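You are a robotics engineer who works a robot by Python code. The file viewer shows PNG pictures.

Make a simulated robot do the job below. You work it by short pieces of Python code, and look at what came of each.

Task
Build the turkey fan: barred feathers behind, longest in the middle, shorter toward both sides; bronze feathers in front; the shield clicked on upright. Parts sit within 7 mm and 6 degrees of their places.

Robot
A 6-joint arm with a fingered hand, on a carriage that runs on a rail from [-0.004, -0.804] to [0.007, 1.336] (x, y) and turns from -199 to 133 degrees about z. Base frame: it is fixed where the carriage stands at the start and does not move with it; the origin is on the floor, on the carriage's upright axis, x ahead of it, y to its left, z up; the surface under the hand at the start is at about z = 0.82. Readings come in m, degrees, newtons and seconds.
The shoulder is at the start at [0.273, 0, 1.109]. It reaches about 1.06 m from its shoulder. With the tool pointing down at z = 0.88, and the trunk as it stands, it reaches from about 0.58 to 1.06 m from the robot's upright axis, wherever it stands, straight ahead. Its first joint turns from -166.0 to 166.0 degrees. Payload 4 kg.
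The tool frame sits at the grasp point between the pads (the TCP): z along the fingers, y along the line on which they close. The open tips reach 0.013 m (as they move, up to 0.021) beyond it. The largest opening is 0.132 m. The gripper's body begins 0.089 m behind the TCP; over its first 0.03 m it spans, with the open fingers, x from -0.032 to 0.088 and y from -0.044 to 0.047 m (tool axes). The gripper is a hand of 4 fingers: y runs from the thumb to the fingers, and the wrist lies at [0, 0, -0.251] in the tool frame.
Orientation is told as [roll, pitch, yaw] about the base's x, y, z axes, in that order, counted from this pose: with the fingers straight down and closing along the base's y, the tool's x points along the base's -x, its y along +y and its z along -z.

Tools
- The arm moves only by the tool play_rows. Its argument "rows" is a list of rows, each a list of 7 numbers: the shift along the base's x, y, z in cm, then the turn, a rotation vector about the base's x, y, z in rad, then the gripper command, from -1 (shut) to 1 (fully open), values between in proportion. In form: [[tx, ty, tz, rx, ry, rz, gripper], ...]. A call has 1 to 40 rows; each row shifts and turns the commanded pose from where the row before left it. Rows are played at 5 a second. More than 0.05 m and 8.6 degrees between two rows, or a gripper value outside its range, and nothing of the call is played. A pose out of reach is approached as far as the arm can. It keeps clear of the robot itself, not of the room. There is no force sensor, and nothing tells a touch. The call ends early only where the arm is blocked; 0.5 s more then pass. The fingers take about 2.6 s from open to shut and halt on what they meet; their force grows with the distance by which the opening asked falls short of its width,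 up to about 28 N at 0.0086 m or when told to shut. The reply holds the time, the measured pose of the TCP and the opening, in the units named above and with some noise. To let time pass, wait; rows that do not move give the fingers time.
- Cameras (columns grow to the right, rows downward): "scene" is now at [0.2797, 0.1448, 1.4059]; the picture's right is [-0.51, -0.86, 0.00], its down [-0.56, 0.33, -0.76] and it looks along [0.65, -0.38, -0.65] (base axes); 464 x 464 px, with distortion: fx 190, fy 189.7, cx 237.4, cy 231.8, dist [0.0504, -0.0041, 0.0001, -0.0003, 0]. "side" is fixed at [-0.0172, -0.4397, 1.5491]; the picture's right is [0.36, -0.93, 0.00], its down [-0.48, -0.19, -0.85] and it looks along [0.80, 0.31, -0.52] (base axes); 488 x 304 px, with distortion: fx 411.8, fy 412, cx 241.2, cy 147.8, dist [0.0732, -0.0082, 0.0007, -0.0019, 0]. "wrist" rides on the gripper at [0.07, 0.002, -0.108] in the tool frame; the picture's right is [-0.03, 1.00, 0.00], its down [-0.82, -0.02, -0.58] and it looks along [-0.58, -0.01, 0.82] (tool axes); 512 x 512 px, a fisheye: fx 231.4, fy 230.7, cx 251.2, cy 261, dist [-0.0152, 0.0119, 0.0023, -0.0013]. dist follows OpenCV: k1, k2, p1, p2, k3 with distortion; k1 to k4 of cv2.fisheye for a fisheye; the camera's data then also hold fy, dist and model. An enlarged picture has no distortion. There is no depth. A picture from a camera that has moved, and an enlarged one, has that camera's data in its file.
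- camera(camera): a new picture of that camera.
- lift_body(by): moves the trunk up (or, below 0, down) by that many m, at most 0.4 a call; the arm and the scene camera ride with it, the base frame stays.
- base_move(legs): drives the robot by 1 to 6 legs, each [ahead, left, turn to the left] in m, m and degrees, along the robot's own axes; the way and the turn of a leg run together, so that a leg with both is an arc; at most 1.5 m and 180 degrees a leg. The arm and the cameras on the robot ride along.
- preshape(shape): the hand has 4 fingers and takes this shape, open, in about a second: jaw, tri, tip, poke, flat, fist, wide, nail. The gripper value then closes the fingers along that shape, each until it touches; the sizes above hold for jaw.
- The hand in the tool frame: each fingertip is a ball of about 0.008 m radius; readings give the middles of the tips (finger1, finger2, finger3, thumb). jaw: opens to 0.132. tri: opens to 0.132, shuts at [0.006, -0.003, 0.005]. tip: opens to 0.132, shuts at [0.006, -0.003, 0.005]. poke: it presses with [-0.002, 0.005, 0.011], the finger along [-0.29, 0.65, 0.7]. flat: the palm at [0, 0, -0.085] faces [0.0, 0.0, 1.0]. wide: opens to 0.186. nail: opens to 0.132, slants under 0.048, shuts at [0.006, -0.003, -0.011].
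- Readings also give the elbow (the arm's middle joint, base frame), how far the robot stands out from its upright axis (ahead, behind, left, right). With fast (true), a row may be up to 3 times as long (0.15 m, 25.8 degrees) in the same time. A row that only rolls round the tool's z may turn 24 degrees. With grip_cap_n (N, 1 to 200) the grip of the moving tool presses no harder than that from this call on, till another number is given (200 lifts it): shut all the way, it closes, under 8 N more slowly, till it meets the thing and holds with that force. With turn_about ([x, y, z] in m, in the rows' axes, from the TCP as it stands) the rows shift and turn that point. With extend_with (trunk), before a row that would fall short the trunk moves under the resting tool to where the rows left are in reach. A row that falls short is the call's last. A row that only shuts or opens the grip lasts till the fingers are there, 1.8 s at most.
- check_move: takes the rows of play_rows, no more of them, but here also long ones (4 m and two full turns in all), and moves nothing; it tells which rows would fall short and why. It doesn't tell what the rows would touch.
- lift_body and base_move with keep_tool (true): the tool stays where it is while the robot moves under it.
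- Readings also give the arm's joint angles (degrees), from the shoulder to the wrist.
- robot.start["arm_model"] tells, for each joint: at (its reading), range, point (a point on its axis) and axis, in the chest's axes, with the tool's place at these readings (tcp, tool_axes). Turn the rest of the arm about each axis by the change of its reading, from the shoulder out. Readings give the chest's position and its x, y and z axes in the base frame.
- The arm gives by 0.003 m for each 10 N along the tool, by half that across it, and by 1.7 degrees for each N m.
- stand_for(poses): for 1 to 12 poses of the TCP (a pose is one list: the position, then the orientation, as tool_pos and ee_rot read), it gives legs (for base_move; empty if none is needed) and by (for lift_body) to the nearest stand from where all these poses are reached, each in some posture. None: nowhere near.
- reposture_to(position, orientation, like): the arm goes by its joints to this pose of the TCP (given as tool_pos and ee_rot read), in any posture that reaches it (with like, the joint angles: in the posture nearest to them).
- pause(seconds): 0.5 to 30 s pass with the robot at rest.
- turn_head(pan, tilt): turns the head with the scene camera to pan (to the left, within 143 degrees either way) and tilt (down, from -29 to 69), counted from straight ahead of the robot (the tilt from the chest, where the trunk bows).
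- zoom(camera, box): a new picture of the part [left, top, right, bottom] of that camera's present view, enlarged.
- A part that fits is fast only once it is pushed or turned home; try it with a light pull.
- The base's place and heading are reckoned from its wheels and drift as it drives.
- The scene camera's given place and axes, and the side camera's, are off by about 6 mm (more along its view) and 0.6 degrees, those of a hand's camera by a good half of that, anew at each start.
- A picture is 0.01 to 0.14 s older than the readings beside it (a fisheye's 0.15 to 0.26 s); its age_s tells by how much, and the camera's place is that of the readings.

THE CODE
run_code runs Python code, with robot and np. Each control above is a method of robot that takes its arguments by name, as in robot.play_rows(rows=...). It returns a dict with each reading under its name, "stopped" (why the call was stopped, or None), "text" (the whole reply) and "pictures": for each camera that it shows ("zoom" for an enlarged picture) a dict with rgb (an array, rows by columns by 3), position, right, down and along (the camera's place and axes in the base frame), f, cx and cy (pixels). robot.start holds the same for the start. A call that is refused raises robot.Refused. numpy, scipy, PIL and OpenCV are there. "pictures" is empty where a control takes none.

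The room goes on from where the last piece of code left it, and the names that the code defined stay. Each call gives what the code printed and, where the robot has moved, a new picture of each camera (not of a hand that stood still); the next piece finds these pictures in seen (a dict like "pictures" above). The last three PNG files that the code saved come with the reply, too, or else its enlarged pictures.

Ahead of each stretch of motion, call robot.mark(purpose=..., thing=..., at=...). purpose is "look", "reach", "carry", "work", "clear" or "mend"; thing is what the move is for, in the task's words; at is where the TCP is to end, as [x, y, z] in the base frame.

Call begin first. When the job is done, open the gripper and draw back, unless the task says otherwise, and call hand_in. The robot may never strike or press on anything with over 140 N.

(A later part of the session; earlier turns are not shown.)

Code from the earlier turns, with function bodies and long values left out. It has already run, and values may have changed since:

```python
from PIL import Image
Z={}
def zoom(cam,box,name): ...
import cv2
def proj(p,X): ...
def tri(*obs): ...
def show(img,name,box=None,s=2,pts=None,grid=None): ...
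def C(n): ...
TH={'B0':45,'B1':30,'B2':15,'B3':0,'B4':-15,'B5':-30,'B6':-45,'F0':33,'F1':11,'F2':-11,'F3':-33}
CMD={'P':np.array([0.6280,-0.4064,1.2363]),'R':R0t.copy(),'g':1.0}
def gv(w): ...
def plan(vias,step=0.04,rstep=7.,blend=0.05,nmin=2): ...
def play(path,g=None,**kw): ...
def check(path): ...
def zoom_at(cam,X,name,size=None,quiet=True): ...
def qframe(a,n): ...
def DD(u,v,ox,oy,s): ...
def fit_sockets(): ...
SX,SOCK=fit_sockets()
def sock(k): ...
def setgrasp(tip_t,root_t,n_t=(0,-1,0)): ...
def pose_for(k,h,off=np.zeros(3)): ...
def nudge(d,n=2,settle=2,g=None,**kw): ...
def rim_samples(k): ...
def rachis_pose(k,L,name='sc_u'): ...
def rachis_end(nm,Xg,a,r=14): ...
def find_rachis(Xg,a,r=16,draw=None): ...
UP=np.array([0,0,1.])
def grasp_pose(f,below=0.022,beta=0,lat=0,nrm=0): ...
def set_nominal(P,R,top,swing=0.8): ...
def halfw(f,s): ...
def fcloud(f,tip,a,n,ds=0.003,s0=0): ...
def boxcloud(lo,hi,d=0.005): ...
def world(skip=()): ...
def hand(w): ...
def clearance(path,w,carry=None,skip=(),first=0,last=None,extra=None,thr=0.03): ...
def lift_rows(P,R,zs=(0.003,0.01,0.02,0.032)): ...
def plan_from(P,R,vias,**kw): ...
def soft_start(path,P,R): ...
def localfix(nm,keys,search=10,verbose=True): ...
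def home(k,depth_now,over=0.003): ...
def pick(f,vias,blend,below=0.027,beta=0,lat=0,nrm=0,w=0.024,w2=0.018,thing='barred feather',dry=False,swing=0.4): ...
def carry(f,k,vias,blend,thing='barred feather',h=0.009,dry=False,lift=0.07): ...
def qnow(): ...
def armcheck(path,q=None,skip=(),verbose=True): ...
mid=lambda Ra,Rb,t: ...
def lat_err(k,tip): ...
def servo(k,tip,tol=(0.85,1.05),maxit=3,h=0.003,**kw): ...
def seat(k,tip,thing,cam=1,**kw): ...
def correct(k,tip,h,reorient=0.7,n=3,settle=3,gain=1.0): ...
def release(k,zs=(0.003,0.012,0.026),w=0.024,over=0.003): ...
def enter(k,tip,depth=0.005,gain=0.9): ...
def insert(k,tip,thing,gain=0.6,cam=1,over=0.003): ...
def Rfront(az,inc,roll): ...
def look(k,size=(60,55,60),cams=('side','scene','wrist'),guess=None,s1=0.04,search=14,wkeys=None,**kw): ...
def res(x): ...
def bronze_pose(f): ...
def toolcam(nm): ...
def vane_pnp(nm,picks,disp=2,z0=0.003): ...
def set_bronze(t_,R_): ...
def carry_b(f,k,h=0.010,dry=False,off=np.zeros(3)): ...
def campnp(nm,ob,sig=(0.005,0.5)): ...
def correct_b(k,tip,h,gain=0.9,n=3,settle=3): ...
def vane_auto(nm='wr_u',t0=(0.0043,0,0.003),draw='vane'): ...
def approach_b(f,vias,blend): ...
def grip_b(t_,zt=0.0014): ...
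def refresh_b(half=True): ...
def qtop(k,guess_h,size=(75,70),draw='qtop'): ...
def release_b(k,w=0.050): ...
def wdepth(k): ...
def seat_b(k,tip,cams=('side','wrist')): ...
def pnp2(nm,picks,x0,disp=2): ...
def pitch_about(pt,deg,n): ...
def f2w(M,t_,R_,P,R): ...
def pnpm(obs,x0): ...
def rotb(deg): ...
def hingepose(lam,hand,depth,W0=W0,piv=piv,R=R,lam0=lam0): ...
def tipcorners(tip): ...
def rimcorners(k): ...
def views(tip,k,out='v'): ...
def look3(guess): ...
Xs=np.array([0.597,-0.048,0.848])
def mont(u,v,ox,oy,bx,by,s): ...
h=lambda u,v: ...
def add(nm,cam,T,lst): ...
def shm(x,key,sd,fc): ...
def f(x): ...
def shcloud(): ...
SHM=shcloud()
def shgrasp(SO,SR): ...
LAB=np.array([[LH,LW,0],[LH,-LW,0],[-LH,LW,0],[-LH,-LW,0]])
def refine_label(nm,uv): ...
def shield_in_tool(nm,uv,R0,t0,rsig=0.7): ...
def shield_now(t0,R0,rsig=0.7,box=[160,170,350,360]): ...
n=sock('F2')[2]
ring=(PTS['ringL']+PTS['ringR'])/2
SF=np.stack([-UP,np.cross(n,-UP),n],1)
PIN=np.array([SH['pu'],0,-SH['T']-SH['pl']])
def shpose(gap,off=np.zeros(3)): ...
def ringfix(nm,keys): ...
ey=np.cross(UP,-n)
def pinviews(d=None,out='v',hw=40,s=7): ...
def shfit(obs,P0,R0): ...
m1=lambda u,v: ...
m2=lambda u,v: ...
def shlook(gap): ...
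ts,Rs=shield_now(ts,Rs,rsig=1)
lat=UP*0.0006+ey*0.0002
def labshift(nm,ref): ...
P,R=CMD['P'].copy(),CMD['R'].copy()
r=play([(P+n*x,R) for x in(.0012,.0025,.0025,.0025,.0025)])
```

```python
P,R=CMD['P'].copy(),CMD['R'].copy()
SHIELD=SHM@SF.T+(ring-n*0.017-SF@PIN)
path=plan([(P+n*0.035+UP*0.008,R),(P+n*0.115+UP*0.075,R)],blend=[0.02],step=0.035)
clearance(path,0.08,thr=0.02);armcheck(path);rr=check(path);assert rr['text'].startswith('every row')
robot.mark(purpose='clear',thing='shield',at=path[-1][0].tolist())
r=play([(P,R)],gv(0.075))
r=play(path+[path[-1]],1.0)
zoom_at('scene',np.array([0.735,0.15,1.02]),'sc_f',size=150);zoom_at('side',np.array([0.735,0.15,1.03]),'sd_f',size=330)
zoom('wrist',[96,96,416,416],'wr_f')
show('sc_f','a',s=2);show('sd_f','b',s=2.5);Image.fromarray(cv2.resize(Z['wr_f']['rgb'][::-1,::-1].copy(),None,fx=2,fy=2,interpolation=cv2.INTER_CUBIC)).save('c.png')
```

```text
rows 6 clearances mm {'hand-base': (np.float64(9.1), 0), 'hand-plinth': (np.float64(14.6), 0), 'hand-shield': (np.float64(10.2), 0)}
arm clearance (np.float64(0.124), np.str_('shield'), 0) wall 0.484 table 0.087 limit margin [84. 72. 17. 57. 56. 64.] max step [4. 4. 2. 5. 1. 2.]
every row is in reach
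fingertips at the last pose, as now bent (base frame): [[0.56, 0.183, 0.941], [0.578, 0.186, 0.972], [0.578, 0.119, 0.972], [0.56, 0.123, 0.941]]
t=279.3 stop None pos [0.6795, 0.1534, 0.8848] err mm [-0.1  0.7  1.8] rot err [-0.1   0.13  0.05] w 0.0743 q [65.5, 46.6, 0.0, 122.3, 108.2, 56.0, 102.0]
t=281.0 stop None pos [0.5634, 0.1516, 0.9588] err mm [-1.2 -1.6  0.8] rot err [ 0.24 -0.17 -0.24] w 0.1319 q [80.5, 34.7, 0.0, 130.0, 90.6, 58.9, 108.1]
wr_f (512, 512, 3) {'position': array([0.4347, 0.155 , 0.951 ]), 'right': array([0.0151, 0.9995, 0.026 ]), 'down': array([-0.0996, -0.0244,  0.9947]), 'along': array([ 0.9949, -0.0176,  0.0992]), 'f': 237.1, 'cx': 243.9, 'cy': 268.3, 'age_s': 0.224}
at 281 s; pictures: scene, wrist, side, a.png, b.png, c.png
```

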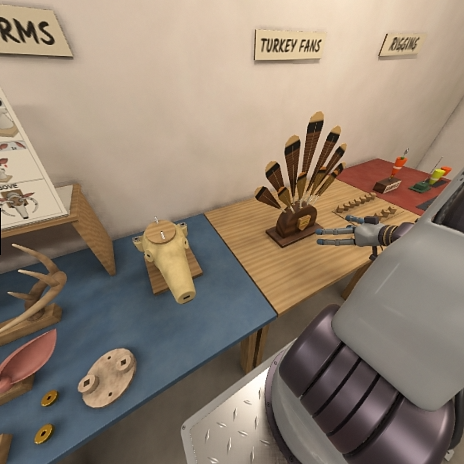

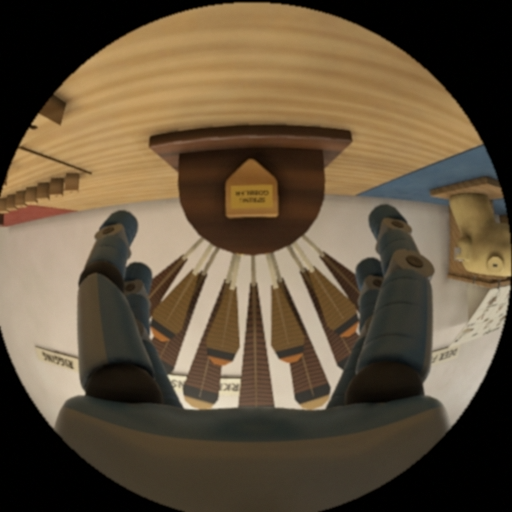

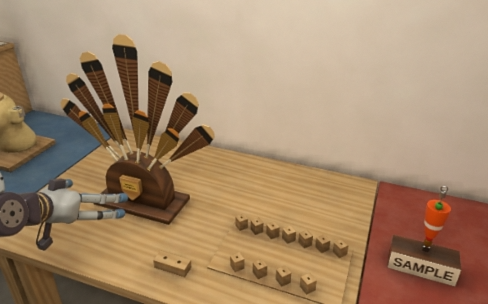

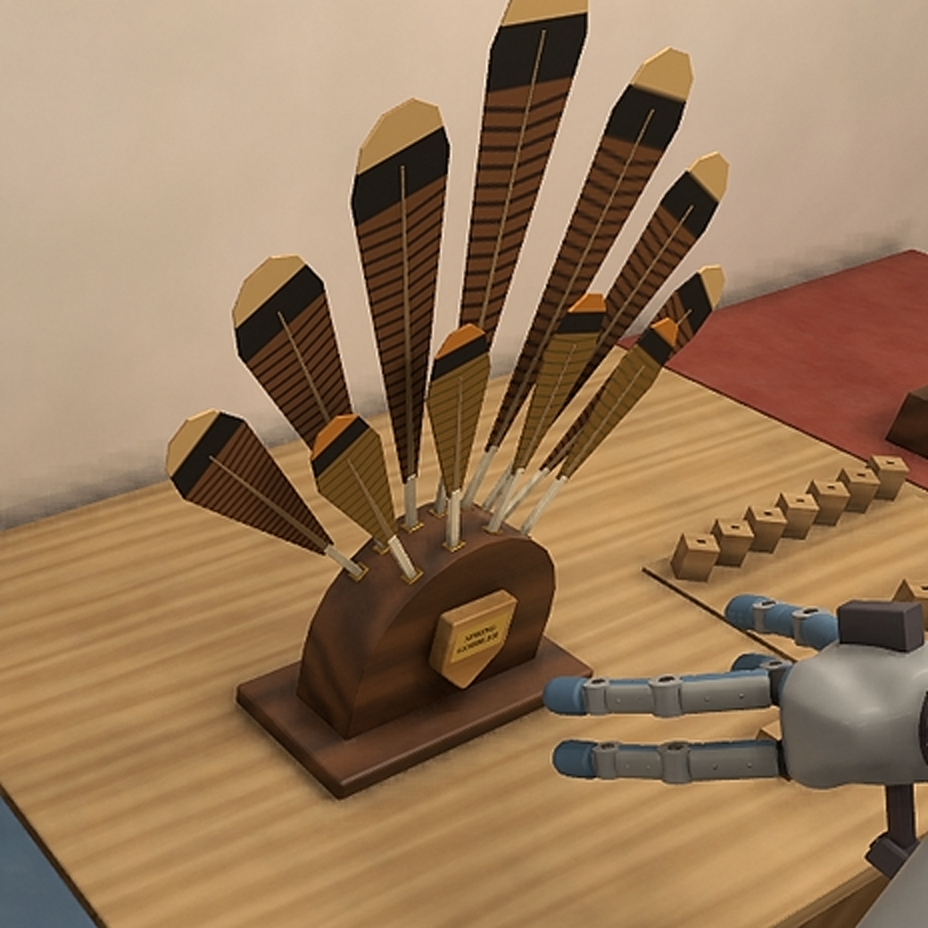

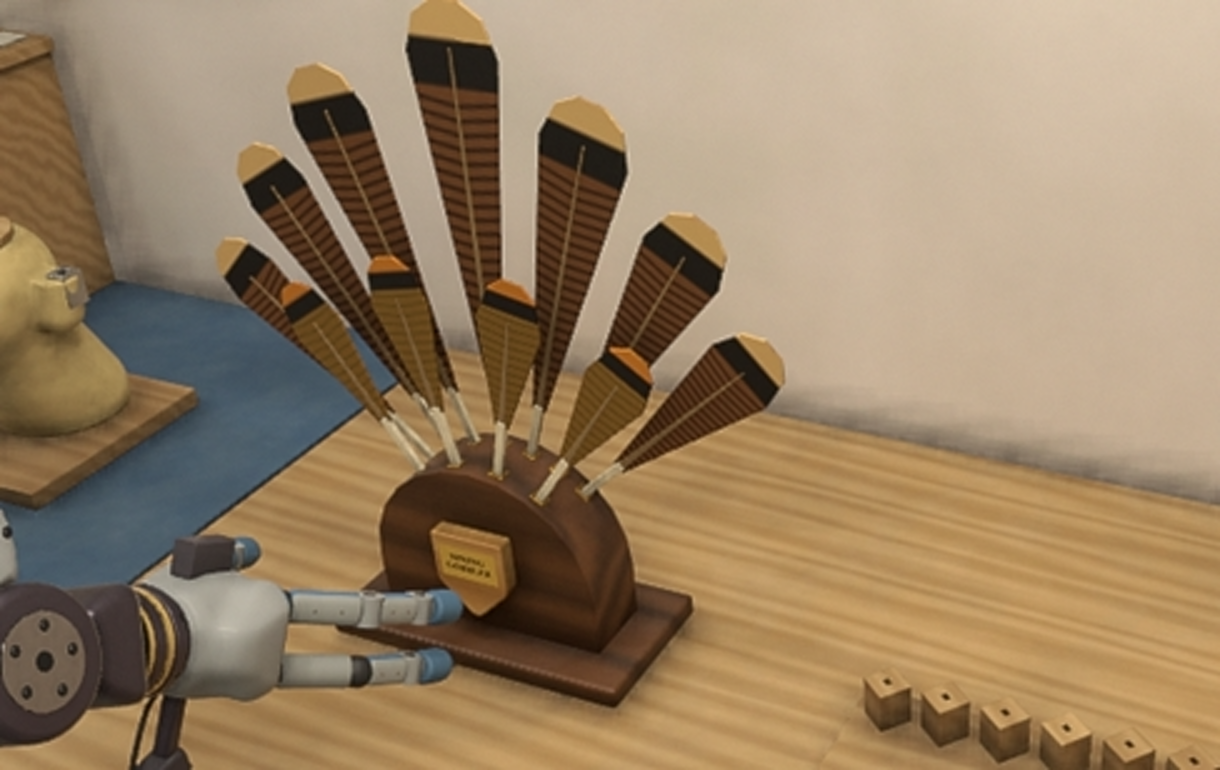

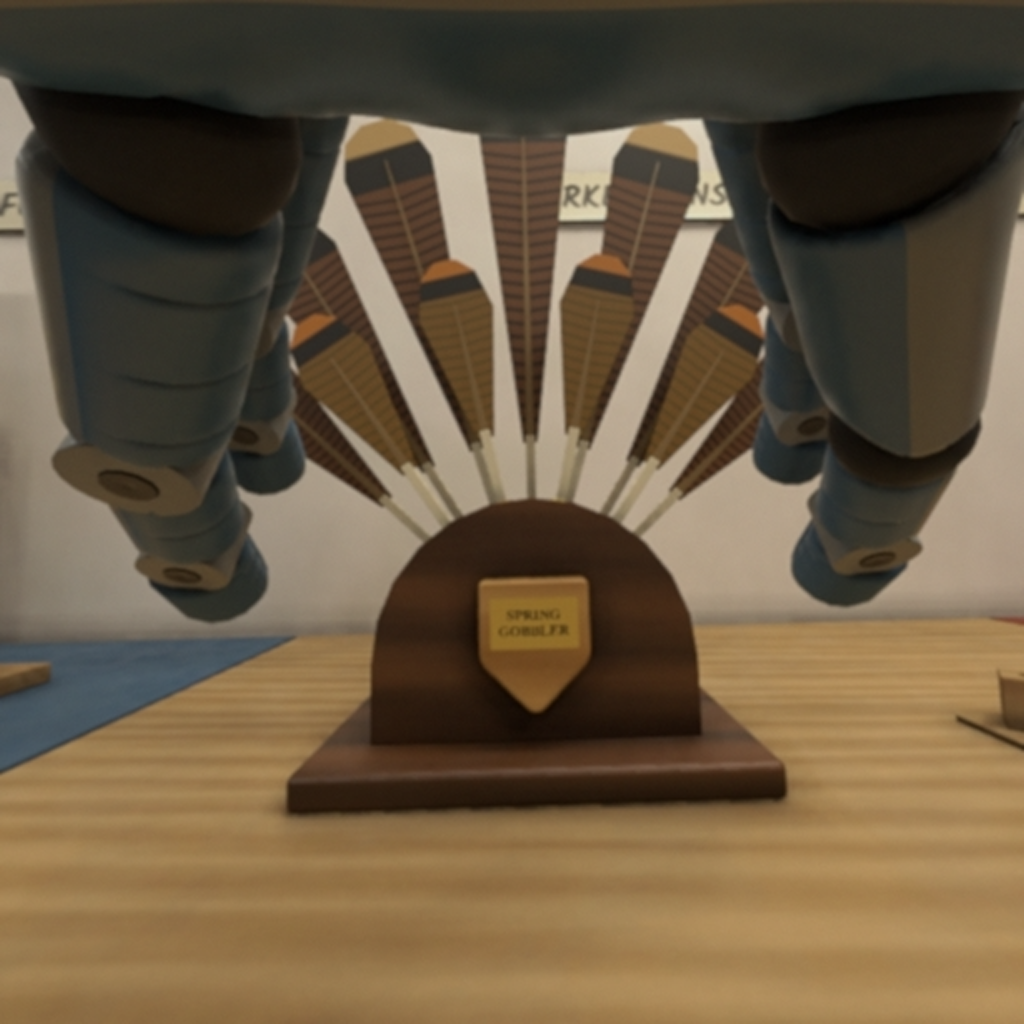

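```python
import io,contextlib
for k_ in SOCK:
    with contextlib.redirect_stdout(io.StringIO()): hs=qtop(k_,-0.034,draw=None)
    print(k_,TH[k_],'quill top over mouth mm (scene, side)',np.round(np.array(hs)*1000,1))
ends={'B0':((213,458),(250,276)),'B1':((279,312),(273,187)),'B2':((403,166),(326,110)),'B3':((544,30),(449,47)),'B4':((653,110),(583,146)),'B5':((692,206),(683,258)),'B6':((688,308),(744,373))}
for k_,(o1,o2) in ends.items():
    X,e=tri((C('sc_f'),*h(*o1)),(C('sd_f'),(o2[0]+.5)/2.5-.5,(o2[1]+.5)/2.5-.5));c_,a_,n_=sock(k_);a_,n_,b_=qframe(a_,n_);d=X-c_
    print(k_,'shaft end %.0f mm out, lean front %.1f side %.1f deg'%(d@a_*1e3,np.degrees(((d@n_)-0.0013)/(d@a_+.017)),np.degrees(d@b_/(d@a_+.017))),e.round(1))
zoom_at('side',Xs,'sd_t',size=75);show('sd_t','a',s=2)
zoom_at('side',ring+UP*0.06,'sd_g',size=130);show('sd_g','b',s=2)
```

```text
B0 45 quill top over mouth mm (scene, side) [46.9 43. ]
B1 30 quill top over mouth mm (scene, side) [40.5 45.8]
B2 15 quill top over mouth mm (scene, side) [43.5 44.1]
B3 0 quill top over mouth mm (scene, side) [42.8 48.3]
B4 -15 quill top over mouth mm (scene, side) [44.2 44.4]
B5 -30 quill top over mouth mm (scene, side) [38.5 41.4]
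B6 -45 quill top over mouth mm (scene, side) [45.8 45.8]
F0 33 quill top over mouth mm (scene, side) [47.  44.6]
F1 11 quill top over mouth mm (scene, side) [45.6 45.2]
F2 -11 quill top over mouth mm (scene, side) [44.4 44.6]
F3 -33 quill top over mouth mm (scene, side) [43.9 45.2]
B0 shaft end 181 mm out, lean front 0.6 side 1.2 deg [0.8 0.8]
B1 shaft end 216 mm out, lean front -0.1 side 1.3 deg [0.1 0.1]
B2 shaft end 250 mm out, lean front 1.1 side 1.1 deg [0.5 0.5]
B3 shaft end 285 mm out, lean front -1.4 side -0.3 deg [0.4 0.4]
B4 shaft end 250 mm out, lean front 0.2 side -1.7 deg [0.5 0.5]
B5 shaft end 217 mm out, lean front 0.4 side -1.7 deg [0.3 0.3]
B6 shaft end 181 mm out, lean front -0.2 side -1.8 deg [0.4 0.4]
at 281 s; pictures: a.png, b.png
```

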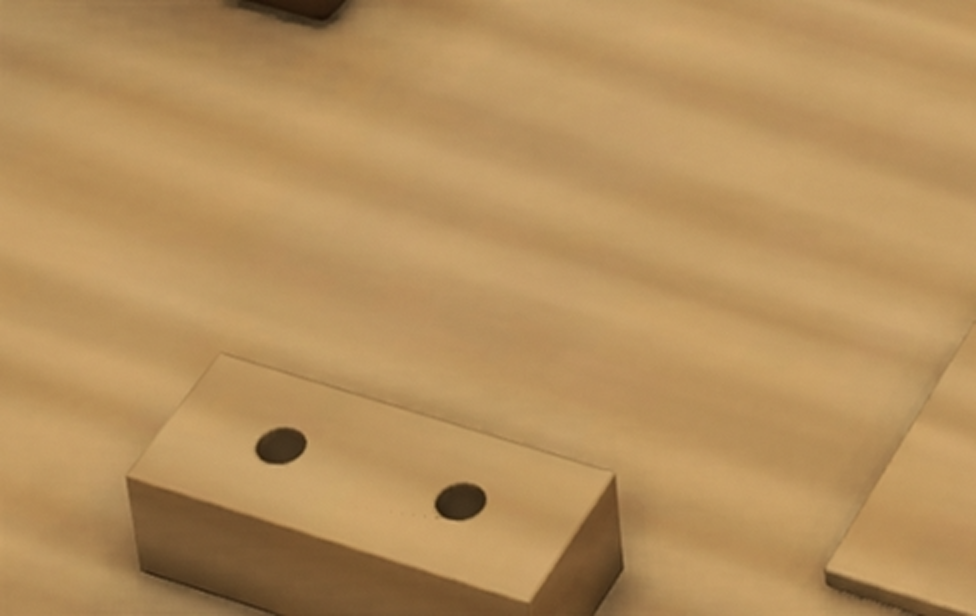

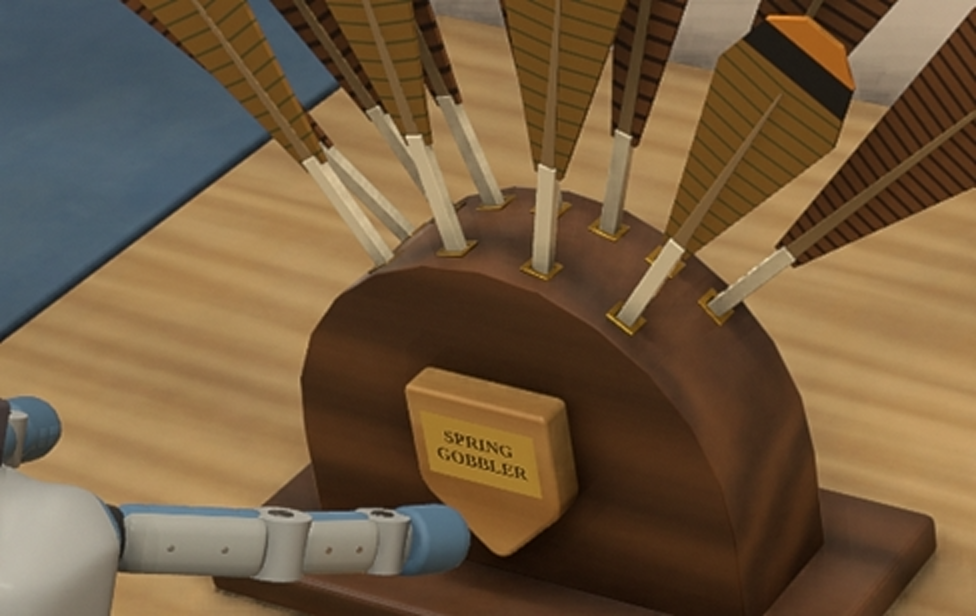

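Request:
hand_in()

```text
Handed in.
```

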